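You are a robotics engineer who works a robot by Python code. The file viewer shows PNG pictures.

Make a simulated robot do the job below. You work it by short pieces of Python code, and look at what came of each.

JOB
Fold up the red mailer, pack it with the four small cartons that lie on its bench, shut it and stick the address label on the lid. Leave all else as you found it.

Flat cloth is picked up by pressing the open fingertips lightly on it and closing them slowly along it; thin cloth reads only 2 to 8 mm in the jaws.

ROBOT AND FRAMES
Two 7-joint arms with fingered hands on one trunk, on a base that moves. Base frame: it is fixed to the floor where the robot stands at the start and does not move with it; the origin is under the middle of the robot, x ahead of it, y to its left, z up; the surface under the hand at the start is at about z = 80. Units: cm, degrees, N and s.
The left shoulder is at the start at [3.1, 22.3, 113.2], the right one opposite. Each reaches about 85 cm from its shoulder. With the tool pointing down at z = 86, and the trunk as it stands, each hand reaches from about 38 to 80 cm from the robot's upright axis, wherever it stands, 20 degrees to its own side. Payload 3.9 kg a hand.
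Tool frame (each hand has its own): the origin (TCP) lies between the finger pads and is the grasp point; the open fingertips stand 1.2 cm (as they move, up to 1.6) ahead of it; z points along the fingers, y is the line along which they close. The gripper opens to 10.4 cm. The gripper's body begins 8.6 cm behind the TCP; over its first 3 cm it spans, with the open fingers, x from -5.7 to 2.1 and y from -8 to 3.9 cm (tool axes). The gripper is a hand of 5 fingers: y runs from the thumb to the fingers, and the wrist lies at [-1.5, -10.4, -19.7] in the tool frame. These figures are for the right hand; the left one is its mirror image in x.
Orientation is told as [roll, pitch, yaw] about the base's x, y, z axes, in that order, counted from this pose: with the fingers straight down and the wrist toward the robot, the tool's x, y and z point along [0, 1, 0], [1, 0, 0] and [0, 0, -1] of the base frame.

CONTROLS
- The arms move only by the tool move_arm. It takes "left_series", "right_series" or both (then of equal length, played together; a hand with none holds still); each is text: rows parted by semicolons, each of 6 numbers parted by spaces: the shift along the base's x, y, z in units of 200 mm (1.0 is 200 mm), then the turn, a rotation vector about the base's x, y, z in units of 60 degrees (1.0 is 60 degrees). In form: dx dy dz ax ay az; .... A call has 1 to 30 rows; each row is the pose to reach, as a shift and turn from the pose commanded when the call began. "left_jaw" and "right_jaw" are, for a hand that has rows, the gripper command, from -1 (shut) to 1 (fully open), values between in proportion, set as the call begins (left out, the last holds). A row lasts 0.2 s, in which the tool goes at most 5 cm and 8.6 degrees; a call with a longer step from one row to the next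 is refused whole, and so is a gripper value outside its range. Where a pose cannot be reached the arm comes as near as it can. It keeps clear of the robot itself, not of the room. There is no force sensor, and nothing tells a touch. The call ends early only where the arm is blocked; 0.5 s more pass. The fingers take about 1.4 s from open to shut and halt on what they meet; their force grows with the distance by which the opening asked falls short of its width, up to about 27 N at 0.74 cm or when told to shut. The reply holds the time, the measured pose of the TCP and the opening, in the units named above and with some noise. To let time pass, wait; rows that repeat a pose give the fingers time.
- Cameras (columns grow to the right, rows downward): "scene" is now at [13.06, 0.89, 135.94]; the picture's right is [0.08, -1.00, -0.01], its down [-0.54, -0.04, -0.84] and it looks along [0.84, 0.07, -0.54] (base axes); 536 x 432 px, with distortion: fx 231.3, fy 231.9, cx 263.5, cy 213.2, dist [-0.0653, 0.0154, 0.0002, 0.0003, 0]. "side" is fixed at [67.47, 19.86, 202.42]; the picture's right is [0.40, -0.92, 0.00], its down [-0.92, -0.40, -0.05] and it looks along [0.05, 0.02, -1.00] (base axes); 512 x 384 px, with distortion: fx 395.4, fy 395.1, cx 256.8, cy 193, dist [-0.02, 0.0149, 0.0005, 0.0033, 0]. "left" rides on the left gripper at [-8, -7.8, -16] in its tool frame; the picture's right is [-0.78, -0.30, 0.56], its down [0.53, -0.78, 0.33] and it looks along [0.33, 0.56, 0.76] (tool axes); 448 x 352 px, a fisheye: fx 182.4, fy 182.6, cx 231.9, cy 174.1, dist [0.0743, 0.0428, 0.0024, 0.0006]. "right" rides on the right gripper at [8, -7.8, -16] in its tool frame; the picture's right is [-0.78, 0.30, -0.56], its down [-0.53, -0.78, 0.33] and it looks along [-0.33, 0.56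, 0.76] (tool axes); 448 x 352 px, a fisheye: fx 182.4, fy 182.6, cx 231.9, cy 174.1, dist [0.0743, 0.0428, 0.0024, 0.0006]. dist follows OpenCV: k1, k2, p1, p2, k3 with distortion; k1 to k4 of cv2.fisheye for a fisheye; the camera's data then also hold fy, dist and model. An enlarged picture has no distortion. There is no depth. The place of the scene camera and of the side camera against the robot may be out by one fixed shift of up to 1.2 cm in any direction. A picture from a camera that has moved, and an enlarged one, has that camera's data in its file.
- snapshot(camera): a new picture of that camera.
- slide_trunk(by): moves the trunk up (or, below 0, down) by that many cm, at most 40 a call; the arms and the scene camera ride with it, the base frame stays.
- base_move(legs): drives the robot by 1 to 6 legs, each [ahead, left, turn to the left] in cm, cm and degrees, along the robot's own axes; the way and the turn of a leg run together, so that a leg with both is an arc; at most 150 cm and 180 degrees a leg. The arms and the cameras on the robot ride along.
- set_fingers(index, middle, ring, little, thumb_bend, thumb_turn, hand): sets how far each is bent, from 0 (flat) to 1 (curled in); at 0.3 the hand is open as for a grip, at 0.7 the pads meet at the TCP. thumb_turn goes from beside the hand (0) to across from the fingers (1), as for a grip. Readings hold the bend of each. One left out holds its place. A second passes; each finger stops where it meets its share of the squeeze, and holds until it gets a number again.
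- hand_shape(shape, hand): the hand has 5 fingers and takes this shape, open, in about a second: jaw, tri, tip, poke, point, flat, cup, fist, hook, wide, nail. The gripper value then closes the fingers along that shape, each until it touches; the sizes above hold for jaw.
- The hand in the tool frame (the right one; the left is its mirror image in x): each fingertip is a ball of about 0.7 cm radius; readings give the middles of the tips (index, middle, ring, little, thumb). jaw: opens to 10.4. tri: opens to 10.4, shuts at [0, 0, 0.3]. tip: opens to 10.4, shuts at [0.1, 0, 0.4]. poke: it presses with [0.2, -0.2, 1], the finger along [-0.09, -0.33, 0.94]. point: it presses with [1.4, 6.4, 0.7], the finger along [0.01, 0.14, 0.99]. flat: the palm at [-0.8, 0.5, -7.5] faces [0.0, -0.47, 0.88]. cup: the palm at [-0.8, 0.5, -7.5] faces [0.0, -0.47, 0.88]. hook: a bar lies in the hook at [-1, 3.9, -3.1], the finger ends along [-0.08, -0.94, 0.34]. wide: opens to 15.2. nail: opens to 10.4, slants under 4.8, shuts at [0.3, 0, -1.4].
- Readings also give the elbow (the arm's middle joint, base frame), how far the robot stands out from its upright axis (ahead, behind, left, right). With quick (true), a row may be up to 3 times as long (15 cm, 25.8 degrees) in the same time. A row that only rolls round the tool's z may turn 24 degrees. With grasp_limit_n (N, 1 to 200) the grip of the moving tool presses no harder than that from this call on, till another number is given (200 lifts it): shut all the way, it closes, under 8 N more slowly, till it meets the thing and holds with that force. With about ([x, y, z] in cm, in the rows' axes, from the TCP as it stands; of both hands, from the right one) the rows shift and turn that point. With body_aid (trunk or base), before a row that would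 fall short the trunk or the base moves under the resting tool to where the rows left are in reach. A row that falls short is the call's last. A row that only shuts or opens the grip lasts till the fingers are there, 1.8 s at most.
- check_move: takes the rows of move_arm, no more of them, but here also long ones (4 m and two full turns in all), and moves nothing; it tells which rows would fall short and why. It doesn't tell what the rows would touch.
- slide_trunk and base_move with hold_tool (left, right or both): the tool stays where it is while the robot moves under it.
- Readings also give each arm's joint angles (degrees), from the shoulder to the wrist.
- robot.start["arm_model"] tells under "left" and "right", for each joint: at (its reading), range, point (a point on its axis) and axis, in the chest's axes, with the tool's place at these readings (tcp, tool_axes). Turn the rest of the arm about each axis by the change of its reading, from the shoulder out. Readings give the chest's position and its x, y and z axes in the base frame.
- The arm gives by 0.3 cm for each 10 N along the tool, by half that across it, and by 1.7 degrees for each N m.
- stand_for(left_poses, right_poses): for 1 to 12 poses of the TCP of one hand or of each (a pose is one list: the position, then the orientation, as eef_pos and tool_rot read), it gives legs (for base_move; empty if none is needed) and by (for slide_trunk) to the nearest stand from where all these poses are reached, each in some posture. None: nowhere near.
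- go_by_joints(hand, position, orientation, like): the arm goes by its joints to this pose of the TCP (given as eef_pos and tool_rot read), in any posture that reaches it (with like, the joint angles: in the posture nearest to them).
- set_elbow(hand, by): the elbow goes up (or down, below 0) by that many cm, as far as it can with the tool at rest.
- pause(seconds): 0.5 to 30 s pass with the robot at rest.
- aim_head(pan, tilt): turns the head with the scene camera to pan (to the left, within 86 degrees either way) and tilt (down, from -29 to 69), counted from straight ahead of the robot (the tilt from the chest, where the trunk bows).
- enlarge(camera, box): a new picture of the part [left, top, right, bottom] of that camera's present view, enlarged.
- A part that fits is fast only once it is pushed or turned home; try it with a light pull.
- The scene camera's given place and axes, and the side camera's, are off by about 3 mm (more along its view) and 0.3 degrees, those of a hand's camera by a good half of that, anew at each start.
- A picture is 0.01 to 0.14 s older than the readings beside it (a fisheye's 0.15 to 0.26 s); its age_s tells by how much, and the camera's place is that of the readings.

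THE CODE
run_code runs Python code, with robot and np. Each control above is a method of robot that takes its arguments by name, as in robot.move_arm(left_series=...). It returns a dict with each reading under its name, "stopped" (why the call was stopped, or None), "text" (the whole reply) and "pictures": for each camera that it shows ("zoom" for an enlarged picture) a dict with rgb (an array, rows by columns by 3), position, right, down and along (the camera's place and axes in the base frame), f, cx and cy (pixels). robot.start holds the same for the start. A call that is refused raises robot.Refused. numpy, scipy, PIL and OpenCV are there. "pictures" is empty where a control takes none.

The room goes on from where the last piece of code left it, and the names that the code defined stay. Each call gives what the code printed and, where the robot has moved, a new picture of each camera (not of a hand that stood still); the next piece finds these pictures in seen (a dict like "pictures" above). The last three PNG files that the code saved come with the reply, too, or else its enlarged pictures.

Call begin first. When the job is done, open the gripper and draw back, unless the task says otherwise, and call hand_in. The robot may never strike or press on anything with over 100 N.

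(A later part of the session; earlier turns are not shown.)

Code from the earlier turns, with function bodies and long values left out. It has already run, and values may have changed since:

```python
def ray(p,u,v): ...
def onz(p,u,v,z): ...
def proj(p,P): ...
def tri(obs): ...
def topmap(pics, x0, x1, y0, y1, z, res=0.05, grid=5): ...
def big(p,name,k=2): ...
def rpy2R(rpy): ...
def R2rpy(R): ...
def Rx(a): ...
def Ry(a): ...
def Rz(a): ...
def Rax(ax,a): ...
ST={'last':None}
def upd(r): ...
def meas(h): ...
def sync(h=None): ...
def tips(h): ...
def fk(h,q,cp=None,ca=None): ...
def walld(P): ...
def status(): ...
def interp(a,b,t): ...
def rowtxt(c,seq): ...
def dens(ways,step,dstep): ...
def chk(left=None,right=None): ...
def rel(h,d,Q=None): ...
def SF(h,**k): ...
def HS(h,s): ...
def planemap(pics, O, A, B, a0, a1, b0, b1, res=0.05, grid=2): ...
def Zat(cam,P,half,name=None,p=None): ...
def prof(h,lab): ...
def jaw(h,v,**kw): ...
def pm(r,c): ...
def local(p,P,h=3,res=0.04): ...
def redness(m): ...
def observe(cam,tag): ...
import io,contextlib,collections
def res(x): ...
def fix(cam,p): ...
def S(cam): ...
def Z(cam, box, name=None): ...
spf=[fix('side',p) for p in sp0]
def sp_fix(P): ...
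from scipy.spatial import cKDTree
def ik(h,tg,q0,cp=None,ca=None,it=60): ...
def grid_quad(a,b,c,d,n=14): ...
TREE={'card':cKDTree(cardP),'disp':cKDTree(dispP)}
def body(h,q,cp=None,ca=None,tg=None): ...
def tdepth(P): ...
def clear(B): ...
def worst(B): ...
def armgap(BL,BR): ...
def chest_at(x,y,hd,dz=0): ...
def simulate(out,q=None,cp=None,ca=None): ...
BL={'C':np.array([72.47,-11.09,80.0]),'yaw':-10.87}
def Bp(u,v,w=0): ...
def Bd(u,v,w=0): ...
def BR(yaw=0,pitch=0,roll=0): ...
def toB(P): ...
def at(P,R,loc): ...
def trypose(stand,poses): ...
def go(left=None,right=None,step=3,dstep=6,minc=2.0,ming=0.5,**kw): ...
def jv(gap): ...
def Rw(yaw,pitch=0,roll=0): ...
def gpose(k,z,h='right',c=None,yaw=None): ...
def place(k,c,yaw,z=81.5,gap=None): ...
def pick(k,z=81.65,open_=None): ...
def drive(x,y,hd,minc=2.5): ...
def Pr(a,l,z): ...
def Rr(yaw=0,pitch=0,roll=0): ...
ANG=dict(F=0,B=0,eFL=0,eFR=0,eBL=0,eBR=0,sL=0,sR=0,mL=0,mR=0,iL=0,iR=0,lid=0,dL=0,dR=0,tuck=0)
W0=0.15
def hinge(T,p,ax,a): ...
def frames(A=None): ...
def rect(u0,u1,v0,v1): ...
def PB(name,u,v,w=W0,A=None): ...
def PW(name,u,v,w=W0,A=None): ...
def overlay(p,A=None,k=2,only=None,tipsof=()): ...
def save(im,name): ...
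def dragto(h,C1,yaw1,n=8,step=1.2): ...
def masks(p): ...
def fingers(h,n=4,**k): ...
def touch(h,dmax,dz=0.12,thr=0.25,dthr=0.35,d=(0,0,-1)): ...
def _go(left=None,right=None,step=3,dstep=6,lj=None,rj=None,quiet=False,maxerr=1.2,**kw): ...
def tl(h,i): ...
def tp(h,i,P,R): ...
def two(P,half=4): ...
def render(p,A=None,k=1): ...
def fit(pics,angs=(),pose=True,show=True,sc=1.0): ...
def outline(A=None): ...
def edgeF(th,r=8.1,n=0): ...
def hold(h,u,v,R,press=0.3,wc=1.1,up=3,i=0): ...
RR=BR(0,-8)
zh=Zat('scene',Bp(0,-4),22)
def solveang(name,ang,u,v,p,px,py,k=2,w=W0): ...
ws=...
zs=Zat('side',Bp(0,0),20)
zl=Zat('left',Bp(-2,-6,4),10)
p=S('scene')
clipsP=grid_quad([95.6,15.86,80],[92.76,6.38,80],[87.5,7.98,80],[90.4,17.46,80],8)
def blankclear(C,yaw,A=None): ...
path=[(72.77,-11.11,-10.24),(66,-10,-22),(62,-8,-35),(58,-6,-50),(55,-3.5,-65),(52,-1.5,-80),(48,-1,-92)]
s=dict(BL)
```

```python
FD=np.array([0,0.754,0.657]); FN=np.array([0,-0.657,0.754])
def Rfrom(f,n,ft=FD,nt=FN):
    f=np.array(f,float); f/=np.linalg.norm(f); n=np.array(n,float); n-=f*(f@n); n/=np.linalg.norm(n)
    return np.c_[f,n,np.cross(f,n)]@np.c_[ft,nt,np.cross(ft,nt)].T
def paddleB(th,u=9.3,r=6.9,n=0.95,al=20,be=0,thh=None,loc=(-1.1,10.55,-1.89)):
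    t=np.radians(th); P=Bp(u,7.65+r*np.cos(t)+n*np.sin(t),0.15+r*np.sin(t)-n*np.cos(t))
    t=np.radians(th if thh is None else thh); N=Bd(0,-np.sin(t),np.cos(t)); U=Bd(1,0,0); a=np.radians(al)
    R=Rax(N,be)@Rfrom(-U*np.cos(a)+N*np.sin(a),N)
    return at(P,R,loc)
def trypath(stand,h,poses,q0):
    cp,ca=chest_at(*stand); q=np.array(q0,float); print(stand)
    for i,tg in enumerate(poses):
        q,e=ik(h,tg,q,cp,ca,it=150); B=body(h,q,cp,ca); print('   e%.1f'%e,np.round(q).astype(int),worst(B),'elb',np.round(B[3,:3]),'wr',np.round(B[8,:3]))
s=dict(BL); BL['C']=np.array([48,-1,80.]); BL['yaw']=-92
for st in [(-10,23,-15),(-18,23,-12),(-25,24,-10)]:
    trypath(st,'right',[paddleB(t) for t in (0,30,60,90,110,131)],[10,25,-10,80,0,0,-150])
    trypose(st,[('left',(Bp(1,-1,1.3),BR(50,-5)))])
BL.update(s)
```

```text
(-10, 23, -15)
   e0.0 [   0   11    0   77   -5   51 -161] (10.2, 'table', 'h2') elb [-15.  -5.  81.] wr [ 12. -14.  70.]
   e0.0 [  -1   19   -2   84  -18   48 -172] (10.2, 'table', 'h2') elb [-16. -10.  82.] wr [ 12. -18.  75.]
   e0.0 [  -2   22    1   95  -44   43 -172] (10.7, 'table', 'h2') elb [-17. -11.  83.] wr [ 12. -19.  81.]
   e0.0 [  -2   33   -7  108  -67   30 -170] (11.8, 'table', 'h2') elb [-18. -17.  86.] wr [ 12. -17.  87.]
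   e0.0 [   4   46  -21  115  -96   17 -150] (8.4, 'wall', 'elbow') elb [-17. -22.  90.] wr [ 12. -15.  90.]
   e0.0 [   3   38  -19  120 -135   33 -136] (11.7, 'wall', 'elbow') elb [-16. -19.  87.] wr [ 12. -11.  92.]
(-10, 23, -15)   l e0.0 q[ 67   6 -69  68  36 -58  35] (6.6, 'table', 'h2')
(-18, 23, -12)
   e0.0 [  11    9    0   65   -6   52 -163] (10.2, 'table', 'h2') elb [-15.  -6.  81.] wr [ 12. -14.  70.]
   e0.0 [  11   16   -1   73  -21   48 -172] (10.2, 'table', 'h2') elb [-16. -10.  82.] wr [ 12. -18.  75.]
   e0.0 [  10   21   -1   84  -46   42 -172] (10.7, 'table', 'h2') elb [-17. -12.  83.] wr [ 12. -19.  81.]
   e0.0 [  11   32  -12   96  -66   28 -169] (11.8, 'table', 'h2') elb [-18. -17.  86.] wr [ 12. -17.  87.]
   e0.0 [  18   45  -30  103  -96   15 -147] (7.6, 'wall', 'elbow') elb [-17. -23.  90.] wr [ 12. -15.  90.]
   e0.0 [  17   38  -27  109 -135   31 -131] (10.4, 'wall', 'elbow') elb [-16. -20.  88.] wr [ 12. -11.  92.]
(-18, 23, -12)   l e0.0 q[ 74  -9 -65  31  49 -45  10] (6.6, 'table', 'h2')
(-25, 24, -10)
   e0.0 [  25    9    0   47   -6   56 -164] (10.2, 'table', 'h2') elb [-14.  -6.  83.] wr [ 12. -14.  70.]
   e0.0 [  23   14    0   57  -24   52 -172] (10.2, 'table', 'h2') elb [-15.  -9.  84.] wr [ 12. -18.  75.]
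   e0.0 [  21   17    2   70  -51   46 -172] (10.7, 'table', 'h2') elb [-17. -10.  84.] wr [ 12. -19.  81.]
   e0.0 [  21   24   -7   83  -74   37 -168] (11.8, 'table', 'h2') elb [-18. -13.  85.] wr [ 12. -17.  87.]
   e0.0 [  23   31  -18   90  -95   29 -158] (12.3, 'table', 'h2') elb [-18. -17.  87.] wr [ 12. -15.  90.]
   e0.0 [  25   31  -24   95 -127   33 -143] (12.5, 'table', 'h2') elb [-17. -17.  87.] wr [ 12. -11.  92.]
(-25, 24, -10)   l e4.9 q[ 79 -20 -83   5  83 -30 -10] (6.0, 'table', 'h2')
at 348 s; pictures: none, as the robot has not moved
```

```python
go(left=([68,6,100],Rw(-30)),right=([54,-18,101],Rw(0,-10)),quiet=True)
r=upd(robot.set_elbow(hand='right',by=-5))
drive(8,23,-22)
go(left=(Bp(-3.5,-7.3,13),BR(0)),lj=jv(5),quiet=True)
go(left=(Bp(-3.5,-7.3,3.8),BR(0)),step=2); print(toB(tips('left')))
zs=Zat('side',Bp(0,8),33); fit([zs]); save(overlay(zs),'a.png'); save(overlay(Zat('left',Bp(-3,-7,4),9)),'b.png')
```

```text
clearance right (2.4, 'wall', 'elbow')
drive end [(18.1, 'disp', 'h2'), (7.8, 'wall', 'elbow')]
left pos [ 62.32  15.68 100.16] rpy [  0.1   0.1 -22.2] gap 10.34 q [ 83  36 -63 107  53 -95  59] elb [ 51.  49. 109.] err [0. 0. 0.] 0.0deg
right pos [ 51.73 -10.16 101.14] rpy [ -0.1 -10.    7.9] gap 9.60 q [ 64  39 -38 111  56 -83  21] elb [ 17. -26. 101.] err [0. 0. 0.] 0.0deg
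base [7.72, 22.74, -21.9] chest [7.09, 23.25, 113.54] t 355.2 stopped None
plan {'left': (13.9, 'disp', 'elbow')} {'left': 0} (-1.2, 'cam', 'h2') {'left': array([ 86,  -6, -73,  50,  38, -82,  65])}
Traceback (most recent call last):
  File "code51", line 5, in <module>
    go(left=(Bp(-3.5,-7.3,13),BR(0)),lj=jv(5),quiet=True)
    ~~^^^^^^^^^^^^^^^^^^^^^^^^^^^^^^^^^^^^^^^^^^^^^^^^^^^
  File "code22", line 11, in go
    if bad: raise RuntimeError('plan refused')
            ^^^^^^^^^^^^^^^^^^^^^^^^^^^^^^^^^^
RuntimeError: plan refused
at 355 s; pictures: scene, right, left, side
```

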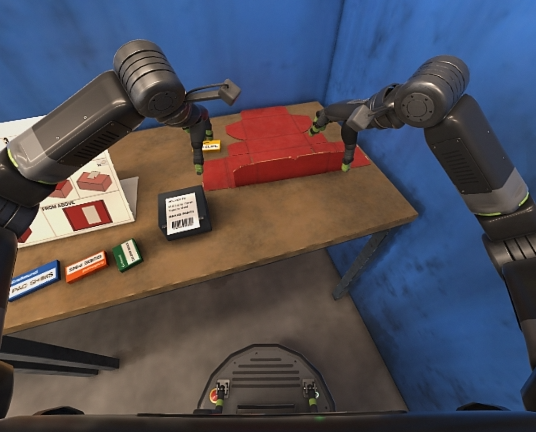

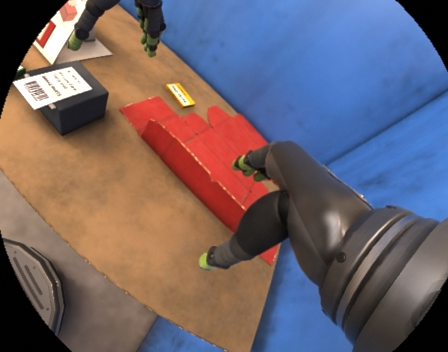

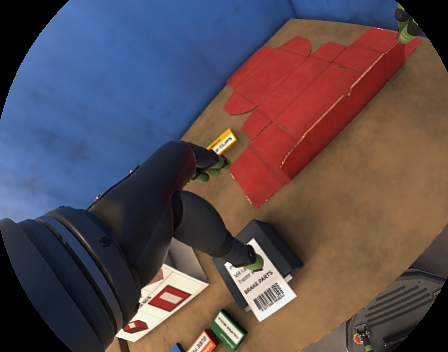

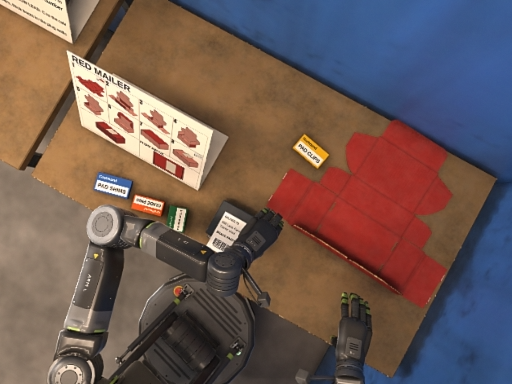

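```python
r=upd(robot.set_elbow(hand='right',by=-10))
go(right=([40,-21,99],Rw(-10,-40)))
go(left=(Bp(-3.5,-7.3,13),BR(0)),lj=jv(5),quiet=True)
go(left=(Bp(-3.5,-7.3,3.8),BR(0)),step=2); print(toB(tips('left')))
zs=Zat('side',Bp(0,8),33); fit([zs]); save(overlay(zs),'a.png'); save(overlay(Zat('left',Bp(-3,-7,4),9)),'b.png')
```

```text
plan {'right': (15.9, 'table', 'elbow')} {'right': 0} (15.7, 'cam', 'cam') {'right': array([ 12,  16,  23, 137,  40, -74, -10])}
left pos [ 62.32  15.7  100.13] rpy [  0.1   0.1 -22.2] gap 10.34 q [ 83  36 -63 107  53 -95  59] elb [ 51.  49. 109.] err [ 0.    0.02 -0.03] 0.0deg
right pos [ 40.06 -20.83  99.08] rpy [  0.1 -40.1 -10.2] gap 9.60 q [ 12  15  23 138  40 -74 -10] elb [  5. -10.  82.] err [0.06 0.17 0.08] 0.2deg
base [7.71, 22.74, -21.9] chest [7.09, 23.26, 113.54] t 361.0 stopped None
  clearance right (16.6, 'wall', 'wrist')
plan {'left': (9.0, 'table', 'h2')} {'left': 0} (17.3, 'cam', 'h2') {'left': array([ 79,  -6, -80,  46,  37, -73,  69])}
left pos [66.11 -6.37 83.79] rpy [  0.1  -0.1 -10.5] gap 4.89 q [ 82  -6 -87  47  43 -71  72] elb [ 47.  26. 107.] err [-0.1  -0.   -0.01] 0.3deg
right pos [ 40.06 -20.87  99.03] rpy [  0.1 -39.9 -10.2] gap 9.60 q [ 12  15  23 138  40 -74 -10] elb [  5. -10.  82.] err [0.06 0.13 0.03] 0.2deg
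base [7.71, 22.74, -21.9] chest [7.0, 23.15, 113.58] t 365.6 stopped None
  clearance left (8.9, 'table', 'h2')
[[ -2.89  -4.23   3.47]
 [ -4.56  -4.19   3.3 ]
 [ -6.2   -4.07   3.83]
 [ -7.74  -3.92   5.02]
 [ -3.5  -10.68   3.51]]
fit [ 72.66 -11.31] yaw -9.84 {} cost 2002->1423
at 368 s; pictures: scene, right, left, side, a.png, b.png
```

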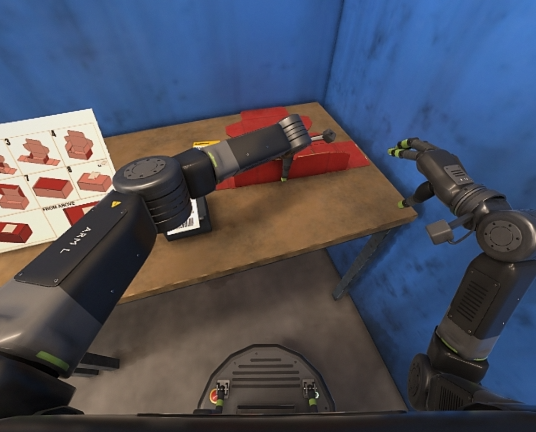

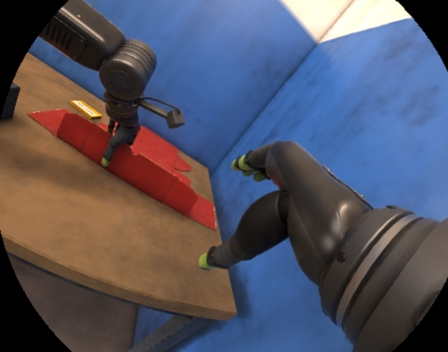

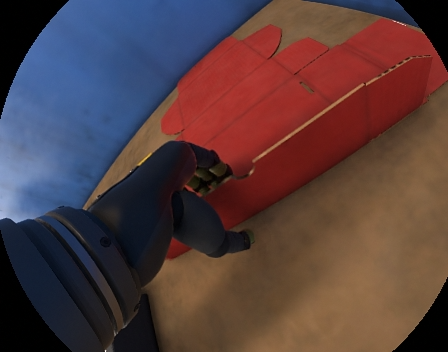

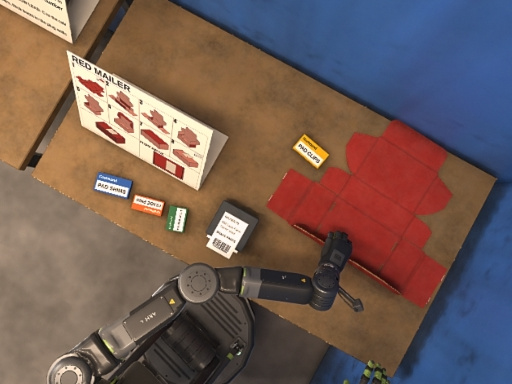

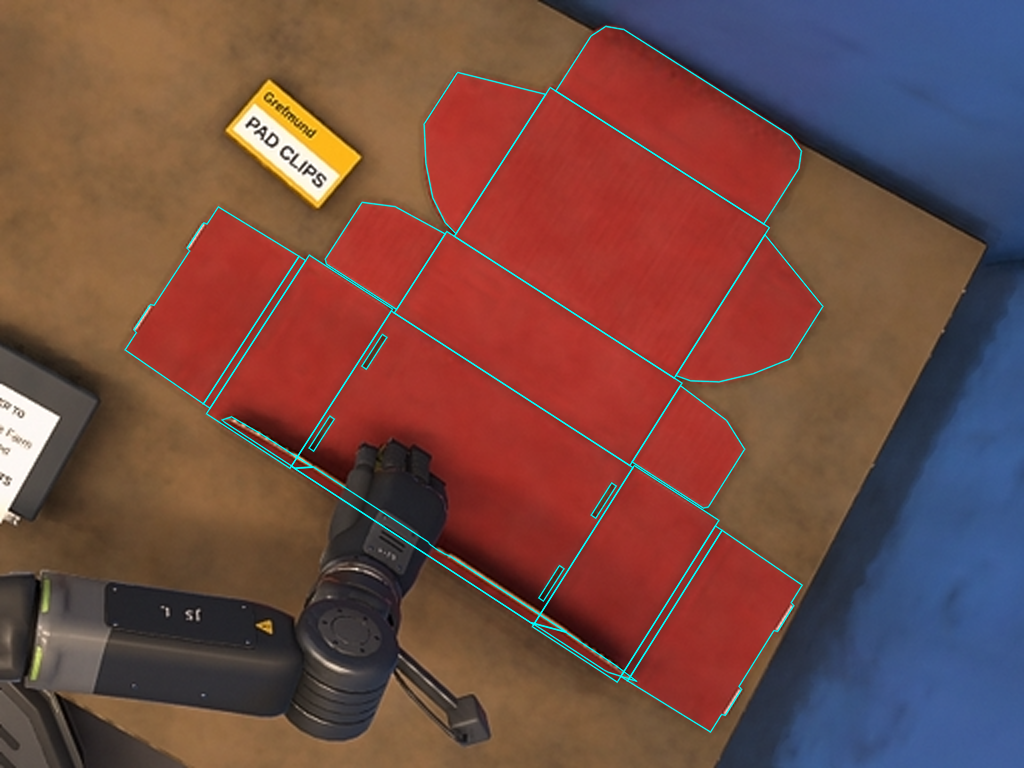

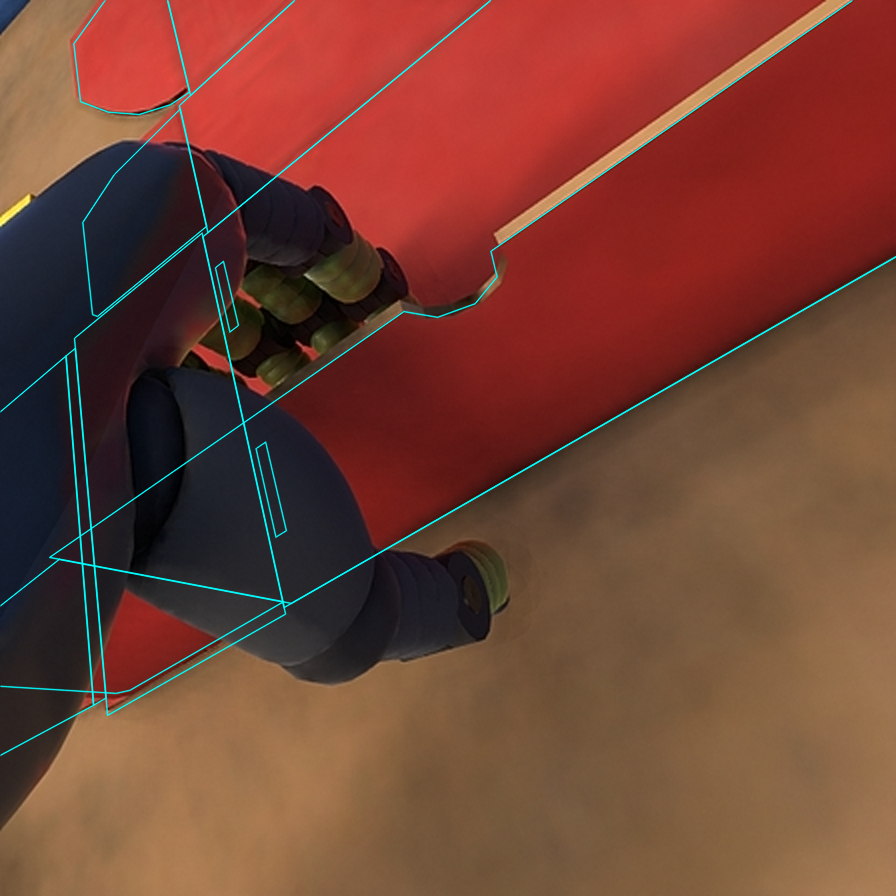

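```python
jaw('left',jv(1.5),grasp_limit_n=20); jaw('left',-1); r=jaw('left',-1); print(r['left_finger_gap'],r['left_fingertips'])
zs=Zat('side',Bp(0,8),33); fit([zs])
dragto('left',path[1][:2],path[1][2],n=4)
zs=Zat('side',Bp(0,8),35); save(overlay(zs),'a.png'); fit([zs])
```

```text
0.01 [[-0.46, 0.38, 0.37], [1.1, 0.48, 0.29], [2.69, 0.35, 0.03], [4.34, 0.36, -1.21], [-0.05, -0.82, 0.3]]
fit [ 72.66 -11.4 ] yaw -9.62 {} cost 1628->1520
plan {'left': (9.0, 'table', 'h2')} {'left': 0} (15.2, 'cam', 'h2') {'left': array([ 81,   6, -89,  73,  43, -73,  73])}
left pos [60.78 -3.7  83.71] rpy [  0.1  -0.1 -22.5] gap 0.01 q [ 82   6 -89  73  43 -73  73] elb [ 49.  32. 106.] err [ 0.    0.   -0.09] 0.2deg
right pos [ 40.05 -20.85  99.04] rpy [  0.1 -40.  -10.2] gap 9.60 q [ 12  15  23 138  40 -74 -10] elb [  5. -10.  82.] err [0.05 0.15 0.04] 0.2deg
base [7.71, 22.74, -21.9] chest [7.04, 23.11, 113.49] t 378.3 stopped None
  clearance left (8.9, 'table', 'h2')
fit [67.31 -9.17] yaw -12.69 {} cost 16200->930
at 379 s; pictures: scene, left, side, a.png
```

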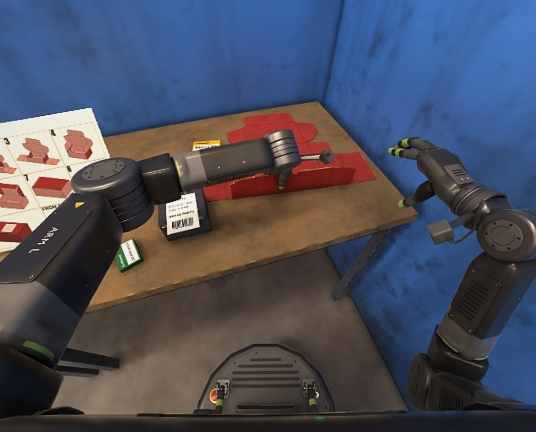

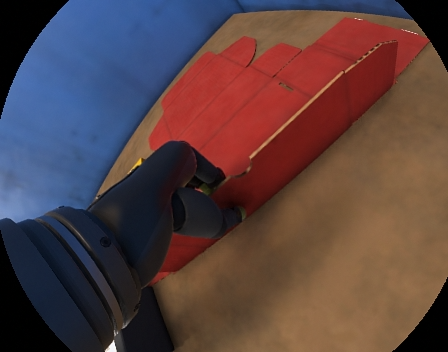

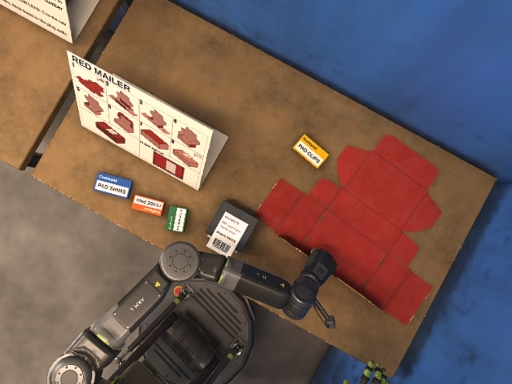

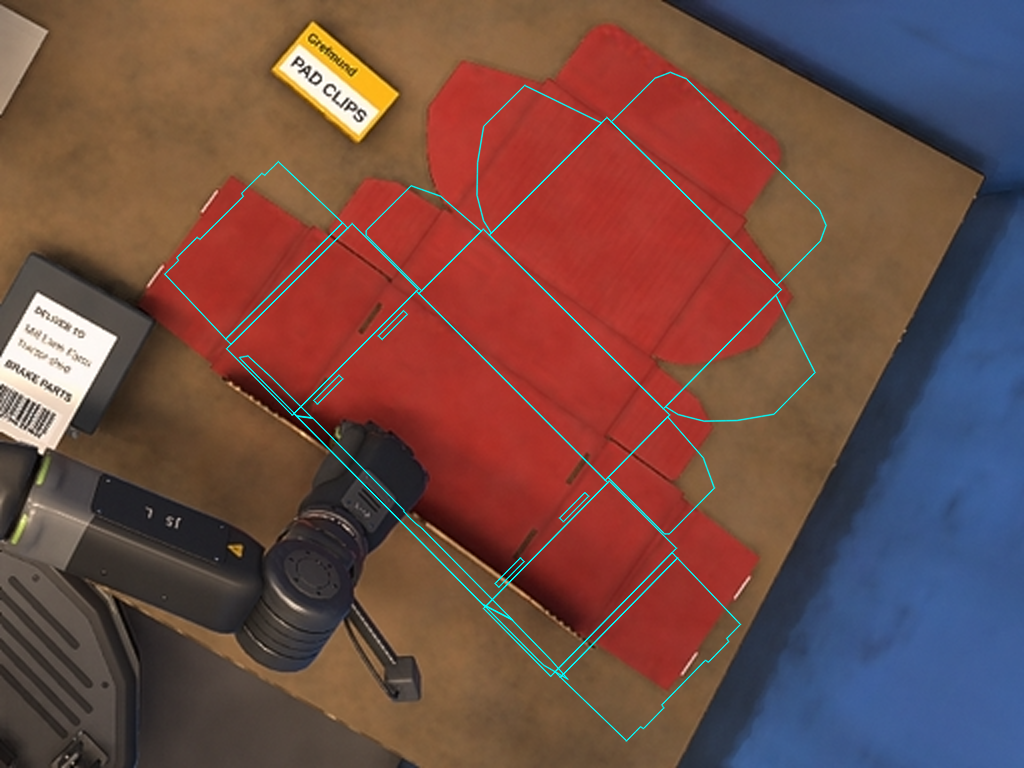

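```python
zd=Zat('side',[61,24,86],14)
m0=topmap(spf,48,74,10,36,86,res=0.05,grid=2); m1=topmap([zd],48,74,10,36,86,res=0.05,grid=2)
save(np.hstack([m0,m1]),'a.png')
s=dict(BL)
for st in [(7.7,22.7,-22),(5,28,-30),(8,32,-40)]:
  ps=[]
  for x,y,a in path[1:]:
    BL['C']=np.array([x,y,80.]); BL['yaw']=a; ps.append((Bp(2,-7.4,3.5),BR(0)))
  trypath(st,'right',ps,[60,30,-45,100,40,-80,35])
BL.update(s)
```

```text
(7.7, 22.7, -22)
   e0.0 [ 57  22 -52  90  26 -83  47] (8.7, 'table', 'h2') elb [ 22. -19.  95.] wr [ 48.  -7. 103.]
   e0.0 [ 53  19 -54  98  17 -97  64] (8.7, 'table', 'h2') elb [ 22. -17.  93.] wr [ 45.  -1. 103.]
   e0.0 [  51   12  -56  101    9 -112   78] (8.7, 'table', 'h2') elb [ 23. -13.  92.] wr [ 44.   5. 103.]
   e0.0 [  74   11  -85   98   39 -115  120] (8.7, 'table', 'h2') elb [ 29. -15. 102.] wr [ 44.  11. 103.]
   e0.0 [  83    4  -96   92   58 -115  144] (8.7, 'table', 'h2') elb [ 32. -11. 107.] wr [ 45.  15. 103.]
   e0.0 [  87    1 -100   91   71 -115  160] (8.7, 'table', 'h2') elb [ 33. -10. 109.] wr [ 45.  17. 103.]
(5, 28, -30)
   e0.0 [ 64  12 -54  69  30 -72  36] (8.7, 'table', 'h2') elb [ 19. -12.  98.] wr [ 48.  -7. 103.]
   e0.0 [ 60  11 -55  81  20 -86  55] (8.7, 'table', 'h2') elb [ 18. -11.  96.] wr [ 45.  -1. 103.]
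   e0.0 [  57    7  -57   87   11 -101   71] (8.7, 'table', 'h2') elb [18. -8. 94.] wr [ 44.   5. 103.]
   e0.0 [  55   -1  -58   86    5 -113   85] (8.7, 'table', 'h2') elb [20. -4. 93.] wr [ 44.  11. 103.]
   e0.0 [  75   -1  -84   81   39 -115  122] (8.7, 'table', 'h2') elb [ 25.  -6. 103.] wr [ 45.  15. 103.]
   e0.0 [  83   -2  -94   81   57 -115  142] (8.7, 'table', 'h2') elb [ 26.  -6. 106.] wr [ 45.  17. 103.]
(8, 32, -40)
   e0.0 [ 67   4 -56  60  33 -67  27] (8.7, 'table', 'h2') elb [18. -7. 99.] wr [ 48.  -7. 103.]
   e0.0 [ 62   6 -58  76  23 -81  48] (8.7, 'table', 'h2') elb [16. -7. 96.] wr [ 45.  -1. 103.]
   e0.0 [ 58   3 -59  84  13 -96  66] (8.7, 'table', 'h2') elb [17. -5. 95.] wr [ 44.   5. 103.]
   e0.0 [  56   -3  -61   85    6 -109   80] (8.7, 'table', 'h2') elb [18. -1. 94.] wr [ 44.  11. 103.]
   e0.0 [  69   -4  -78   81   28 -115  110] (8.7, 'table', 'h2') elb [ 22.  -3. 100.] wr [ 45.  15. 103.]
   e0.0 [  80   -5  -91   82   50 -115  134] (8.7, 'table', 'h2') elb [ 23.  -4. 105.] wr [ 45.  17. 103.]
at 382 s; pictures: a.png
```

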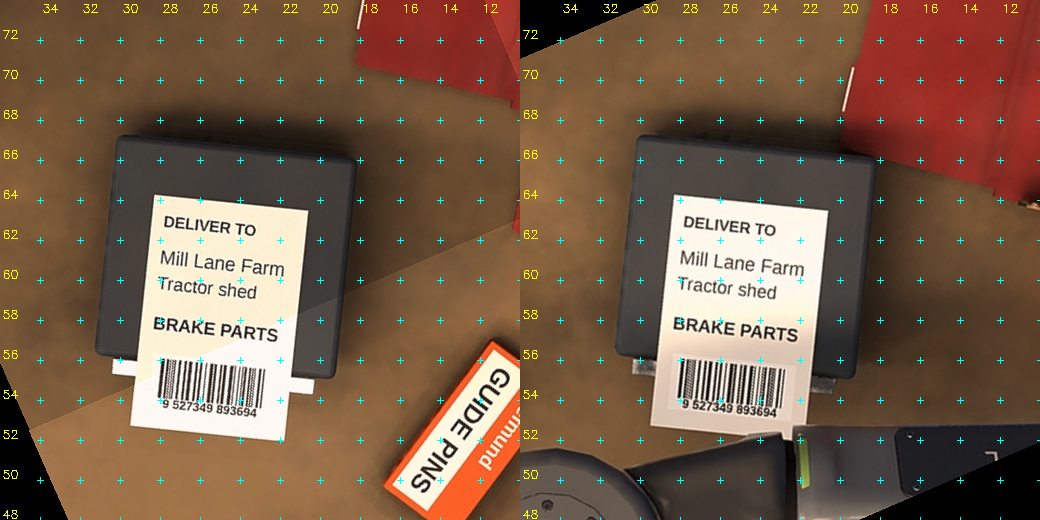

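```python
jaw('left',jv(5)); jaw('left',jv(5))
go(left=rel('left',[0,0,10]),quiet=True)
go(left=[([58,20,102],Rw(-25)),([52,46,103],Rw(-15))],lj=1,quiet=True)
go(right=([52,-14,99],Rw(-10,-15)),rj=jv(5),quiet=True)
r=upd(robot.set_elbow(hand='right',by=10))
zs=Zat('side',Bp(0,8),35); zh=Zat('scene',Bp(0,0),28); fit([zs,zh]); save(overlay(zs),'a.png')
go(right=(Bp(3,-7.55,13),BR(0)),quiet=True)
go(right=(Bp(3,-7.55,3.6),BR(0)),step=2); print(toB(tips('right')))
jaw('right',jv(1.5),grasp_limit_n=27); jaw('right',-1); r=jaw('right',-1); print(r['right_finger_gap'],r['right_fingertips'])
zs=Zat('side',Bp(0,8),35); fit([zs])
dragto('right',[66.3,-10],-20,n=4)
zs=Zat('side',Bp(0,8),35); save(overlay(zs),'b.png'); fit([zs])
```

```text
fit [67.27 -9.33] yaw -12.97 {} cost 3967->2974
plan {'right': (8.8, 'table', 'h2')} {'right': 0} (38.5, 'cam', 'cam') {'right': array([ 58,  25, -51,  87,  33, -76,  36])}
left pos [ 52.14  46.04 102.85] rpy [ -0.3  -0.3 -14.9] gap 9.87 q [ 95 103 -68 139  82 -78  44] elb [ 26.  75. 114.] err [ 0.14  0.04 -0.15] 0.4deg
right pos [ 59.11 -10.65  83.42] rpy [ -0.3   0.1 -13. ] gap 4.99 q [ 58  25 -52  87  33 -76  36] elb [ 21. -20.  96.] err [-0.13 -0.09 -0.18] 0.3deg
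base [7.71, 22.74, -21.9] chest [7.05, 23.32, 113.5] t 399.6 stopped None
  clearance right (8.5, 'table', 'h2')
[[  2.54  -4.45   2.97]
 [  4.25  -4.48   3.03]
 [  5.85  -4.34   3.37]
 [  7.34  -4.16   4.7 ]
 [  3.11 -10.96   3.18]]
0.0 [[0.59, 0.55, 0.37], [-1.11, 0.48, 0.29], [-2.71, 0.28, 0.01], [-4.26, 0.2, -1.26], [0.1, -0.59, 0.17]]
fit [67.21 -9.92] yaw -18.08 {} cost 9339->1071
plan {'right': (8.8, 'table', 'h2')} {'right': 0} (40.6, 'cam', 'cam') {'right': array([ 57,  26, -52,  89,  32, -77,  39])}
left pos [ 52.13  46.05 102.84] rpy [ -0.3  -0.3 -14.9] gap 9.87 q [ 95 103 -68 139  82 -78  44] elb [ 26.  75. 114.] err [ 0.13  0.05 -0.16] 0.4deg
right pos [ 58.37 -10.36  83.41] rpy [ -0.1   0.  -14.6] gap 0.00 q [ 57  26 -52  90  32 -77  39] elb [ 20. -20.  96.] err [ 0.06  0.01 -0.19] 0.3deg
base [7.71, 22.74, -21.9] chest [7.04, 23.32, 113.5] t 404.5 stopped None
  clearance right (8.6, 'table', 'h2')
fit [66.51 -9.97] yaw -20.67 {} cost 2095->1128
at 405 s; pictures: scene, right, left, side, a.png, b.png
```

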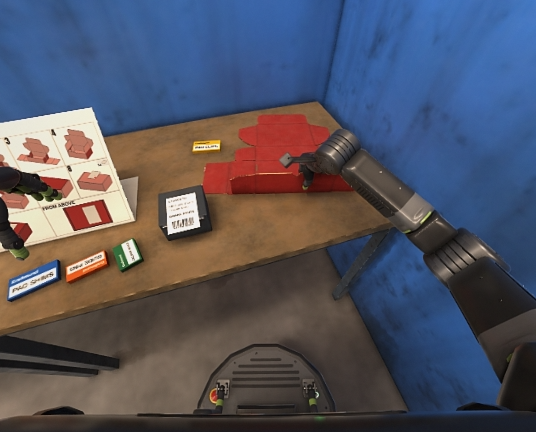

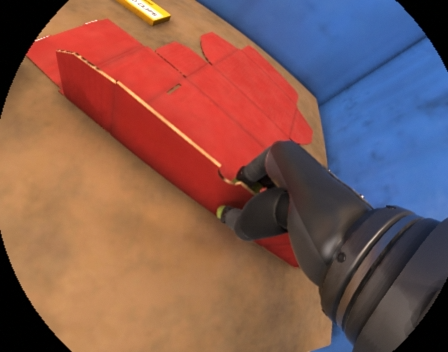

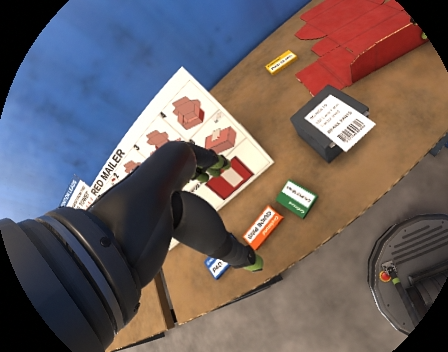

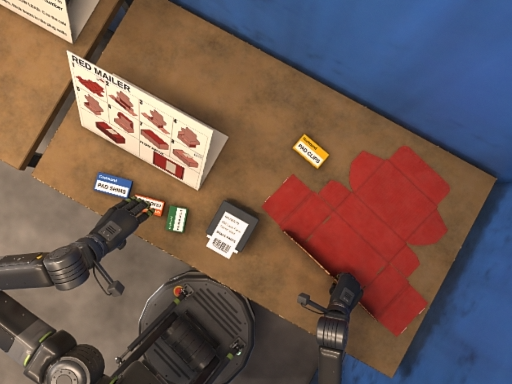

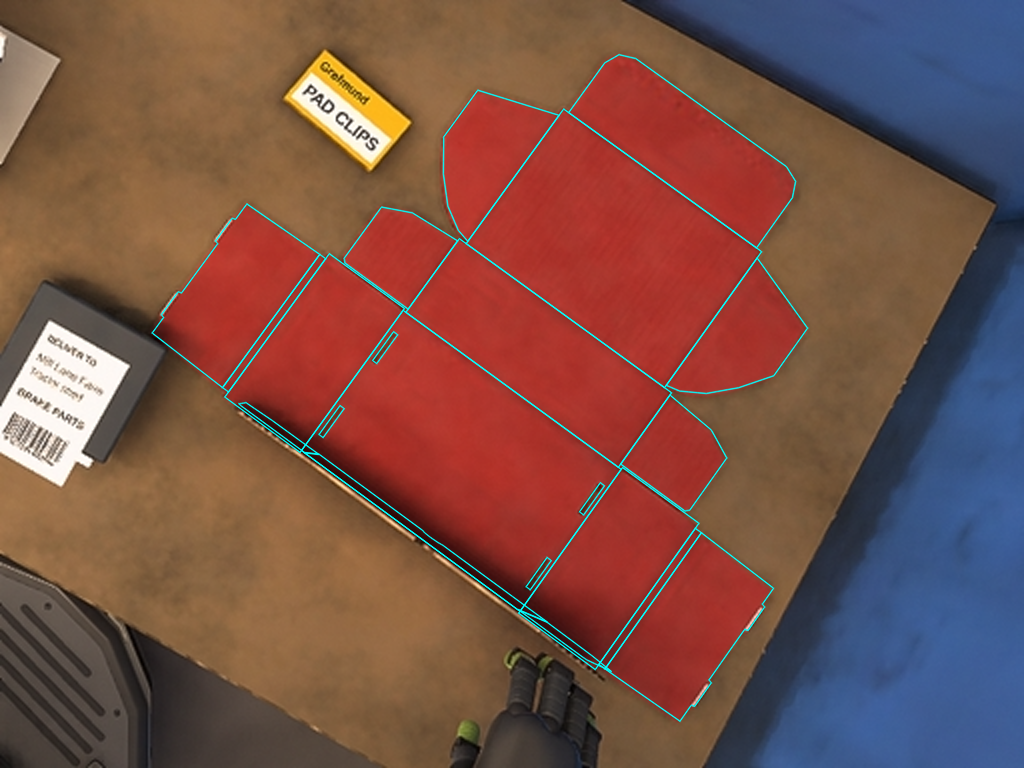

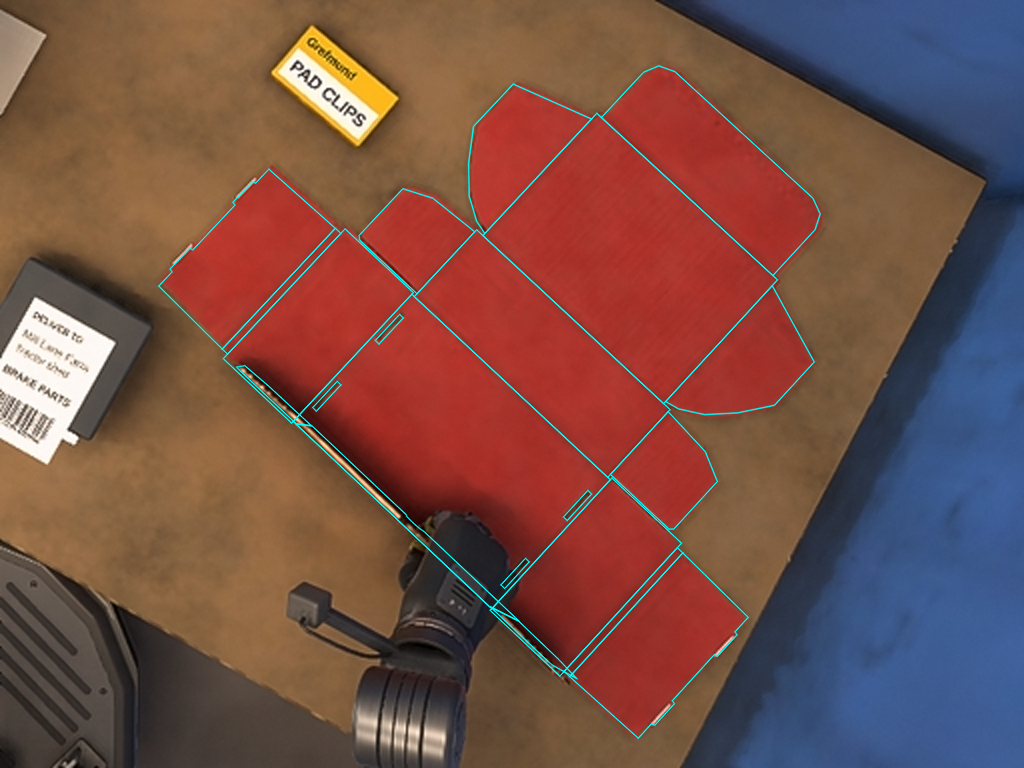

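```python
ANG['F']=89
for x,y,a in path[2:5]:
    with contextlib.redirect_stdout(io.StringIO()): dragto('right',[x,y],a,n=5)
    zs=Zat('side',Bp(0,8),35); fit([zs]); print(blankclear(BL['C'],BL['yaw']), worst(body('right',ST['last']['right_joint angles'])))
    assert abs(BL['yaw']-a)<5
save(overlay(zs),'a.png'); status()
```

```text
fit [61.87 -8.05] yaw -35.77 {} cost 2572->1292
{'wall': 7.6, 'disp': 4.5, 'clips': 4.0, 'minx': 39.5, 'depth': 20.4} (8.7, 'table', 'h2')
fit [57.9  -5.84] yaw -49.08 {} cost 2503->1346
{'wall': 5.9, 'disp': 5.1, 'clips': 3.5, 'minx': 31.7, 'depth': 16.2} (8.7, 'table', 'h2')
fit [55.04 -3.49] yaw -64.55 {} cost 1603->1223
{'wall': 3.7, 'disp': 6.8, 'clips': 5.4, 'minx': 26.3, 'depth': 13.1} (8.7, 'table', 'h2')
left pos [ 52.15  46.08 102.83] rpy [ -0.3  -0.3 -14.9] gap 9.87 q [ 95 103 -68 139  82 -78  45] elb [ 26.  75. 114.] err [ 0.15  0.08 -0.17] 0.4deg
right pos [49.09  1.93 83.55] rpy [  0.   -0.5 -59. ] gap 0.00 q [  69   15  -81  104   33 -115  112] elb [ 27. -16. 100.] err [ 0.03  0.17 -0.05] 0.6deg
base [7.71, 22.74, -21.9] chest [7.08, 23.32, 113.63] t 410.3 stopped None
at 410 s; pictures: scene, right, side, a.png
```

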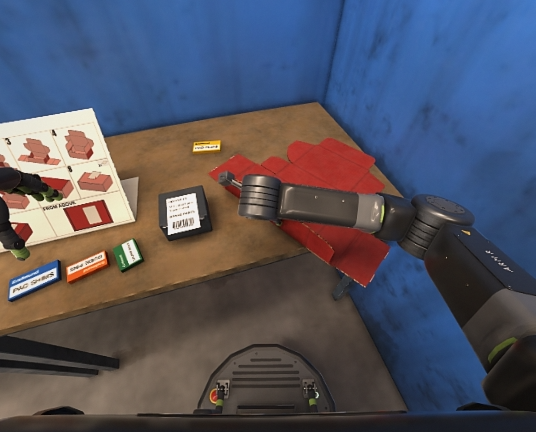

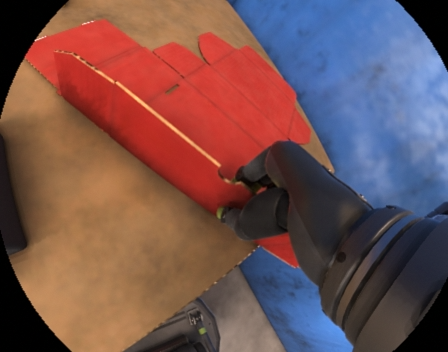

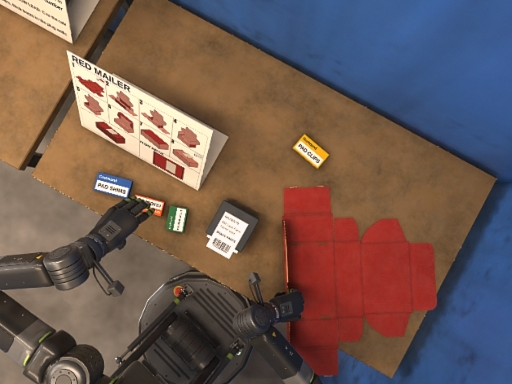

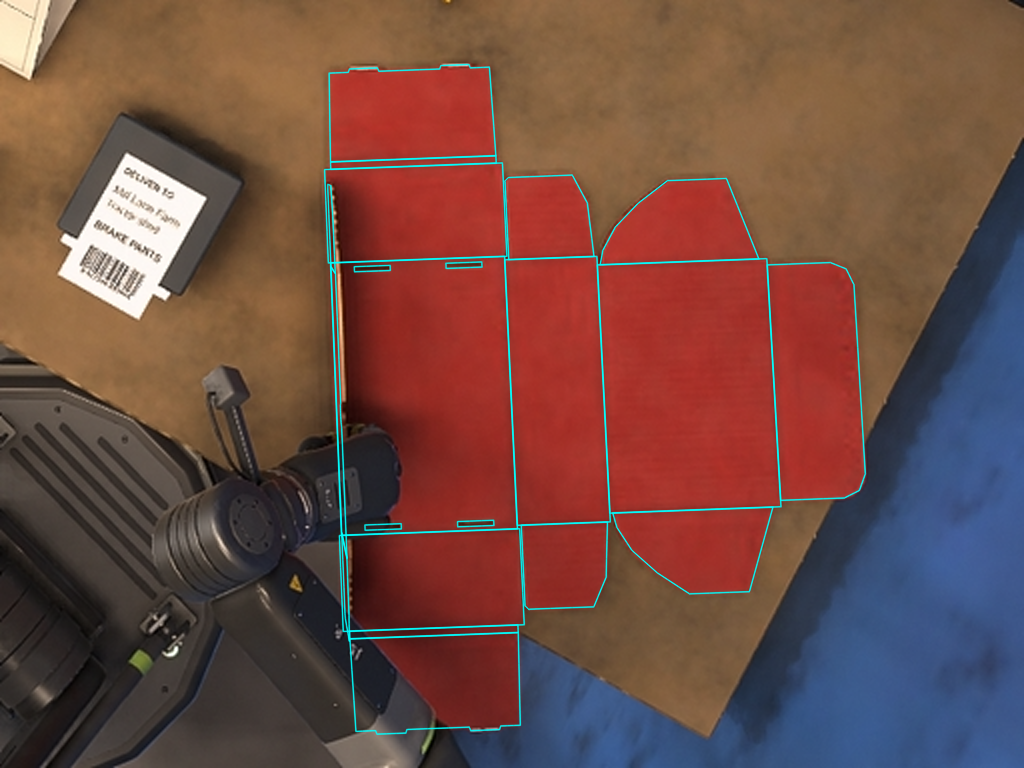

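```python
for x,y,a in path[5:]:
    with contextlib.redirect_stdout(io.StringIO()): dragto('right',[x,y],a,n=5)
    zs=Zat('side',Bp(0,8),35); fit([zs]); print(blankclear(BL['C'],BL['yaw']), worst(body('right',ST['last']['right_joint angles'])))
    assert abs(BL['yaw']-a)<5
status()
jaw('right',jv(5)); jaw('right',jv(5))
go(right=rel('right',[0,0,6],Rax(Bd(1,0,0),0)),quiet=True)
go(right=([50,-6,97],Rw(-40,-20)),quiet=True)
go(right=([50,-12,98],Rw(0,-35)),quiet=True)
r=upd(robot.set_elbow(hand='right',by=-15)); status()
drive(-13,23,-14)
robot.aim_head(pan=-12,tilt=42)
zs=Zat('side',Bp(0,8),35); zh=Zat('scene',Bp(0,4),28); fit([zs,zh]); save(overlay(zs),'a.png'); save(overlay(zh),'b.png')
```

```text
fit [51.82 -1.7 ] yaw -80.67 {} cost 3009->1556
{'wall': 3.4, 'disp': 9.3, 'clips': 8.0, 'minx': 22.5, 'depth': 9.8} (8.5, 'table', 'h2')
fit [48.05 -0.86] yaw -92.25 {} cost 1816->1685
{'wall': 4.4, 'disp': 11.7, 'clips': 11.1, 'minx': 19.1, 'depth': 5.9} (8.7, 'table', 'h2')
left pos [ 52.14  46.09 102.83] rpy [ -0.3  -0.3 -14.9] gap 9.87 q [ 96 103 -68 139  82 -79  44] elb [ 26.  74. 114.] err [ 0.14  0.09 -0.17] 0.4deg
right pos [45.29  6.6  83.6 ] rpy [  0.1  -0.4 -86.2] gap 0.00 q [  87    3 -100   97   68 -115  158] elb [ 33. -11. 109.] err [0.05 0.07 0.  ] 0.4deg
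base [7.71, 22.74, -21.9] chest [7.12, 23.28, 113.45] t 414.2 stopped None
  clearance right (2.0, 'wall', 'elbow')
left pos [ 52.09  46.01 102.89] rpy [ -0.3  -0.3 -14.9] gap 9.87 q [ 98 102 -68 138  83 -80  44] elb [ 26.  74. 113.] err [ 0.09  0.01 -0.11] 0.4deg
right pos [ 49.98 -12.1   97.8 ] rpy [ -0.2 -35.1   0.3] gap 4.95 q [ 57  62 -56 127  23 -46  56] elb [  5. -30. 103.] err [-0.02 -0.1  -0.2 ] 0.3deg
base [7.71, 22.74, -21.9] chest [7.1, 23.28, 113.13] t 424.0 stopped None
0.0 [(25.0, 'card', 'h2'), (2.1, 'wall', 'elbow')]
Traceback (most recent call last):
  File "code57", line 12, in <module>
    drive(-13,23,-14)
    ~~~~~^^^^^^^^^^^^
  File "code29", line 7, in drive
    if min(W)[0]<minc: print(t,W); raise RuntimeError('drive refused')
                                   ^^^^^^^^^^^^^^^^^^^^^^^^^^^^^^^^^^^
RuntimeError: drive refused
at 424 s; pictures: scene, right, side, 710_zoom.png, 713_zoom.png
```

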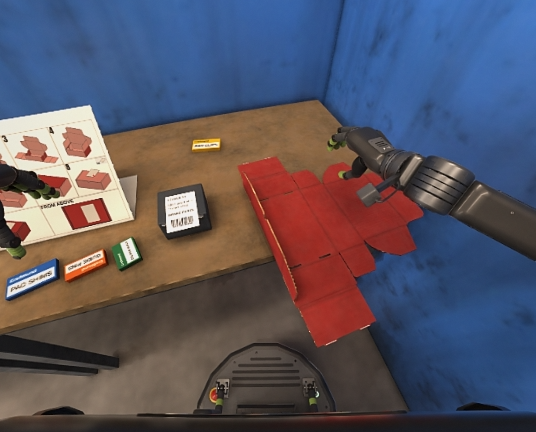

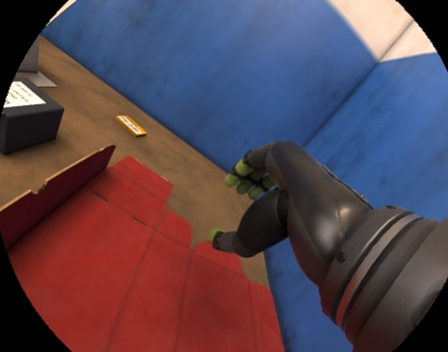

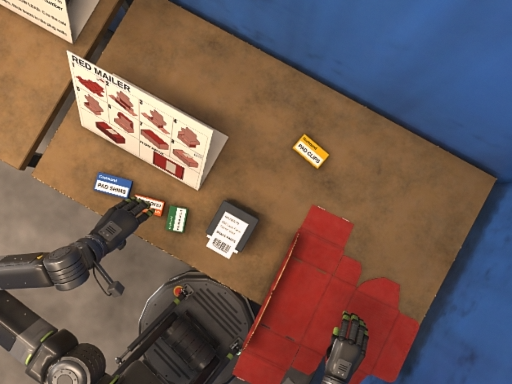

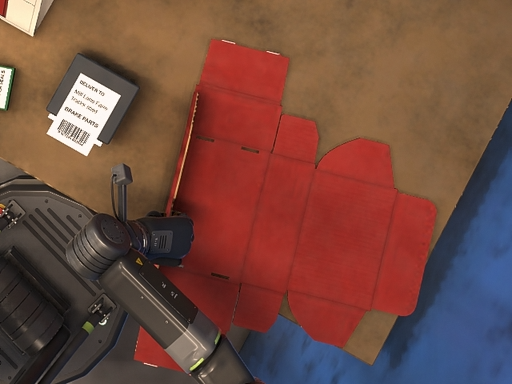

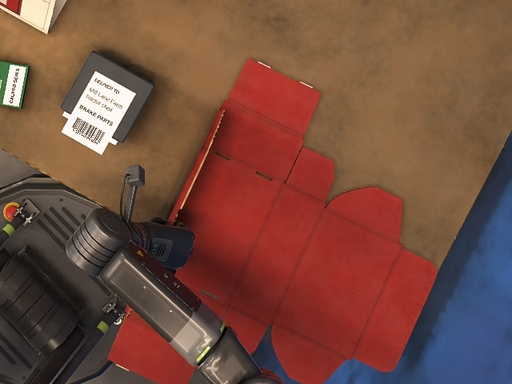

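```python
r=upd(robot.set_elbow(hand='right',by=-13)); status()
drive(-13,23,-14,minc=2)
robot.aim_head(pan=-12,tilt=42)
zs=Zat('side',Bp(0,8),35); zh=Zat('scene',Bp(0,4),28); fit([zs,zh]); save(overlay(zs),'a.png'); save(overlay(zh),'b.png')
```

```text
left pos [ 52.1   46.04 102.87] rpy [ -0.3  -0.3 -14.9] gap 9.87 q [ 98 102 -68 138  83 -80  44] elb [ 26.  74. 113.] err [ 0.1   0.04 -0.13] 0.4deg
right pos [ 49.99 -12.09  97.77] rpy [ -0.2 -35.1   0.3] gap 4.95 q [ 30  38 -18 127  31 -61  21] elb [  7. -22.  90.] err [-0.01 -0.09 -0.23] 0.3deg
base [7.71, 22.74, -21.9] chest [7.24, 23.14, 113.04] t 425.5 stopped None
drive end [(33.1, 'table', 'h2'), (9.7, 'wall', 'elbow')]
left pos [ 27.25  52.6  102.84] rpy [ 0.   0.  -6.7] gap 9.87 q [ 98 102 -68 138  82 -80  44] elb [ -2.  77. 113.] err [0. 0. 0.] 0.0deg
right pos [33.72 -5.22 97.75] rpy [ -0.3 -35.    8.5] gap 4.95 q [ 30  38 -18 127  31 -61  22] elb [ -7. -21.  90.] err [0. 0. 0.] 0.0deg
base [-13.17, 23.34, -13.3] chest [-13.82, 23.46, 113.1] t 427.3 stopped None
fit [47.96 -0.94] yaw -92.32 {} cost 5051->4813
at 428 s; pictures: scene, right, left, side, a.png, b.png
```

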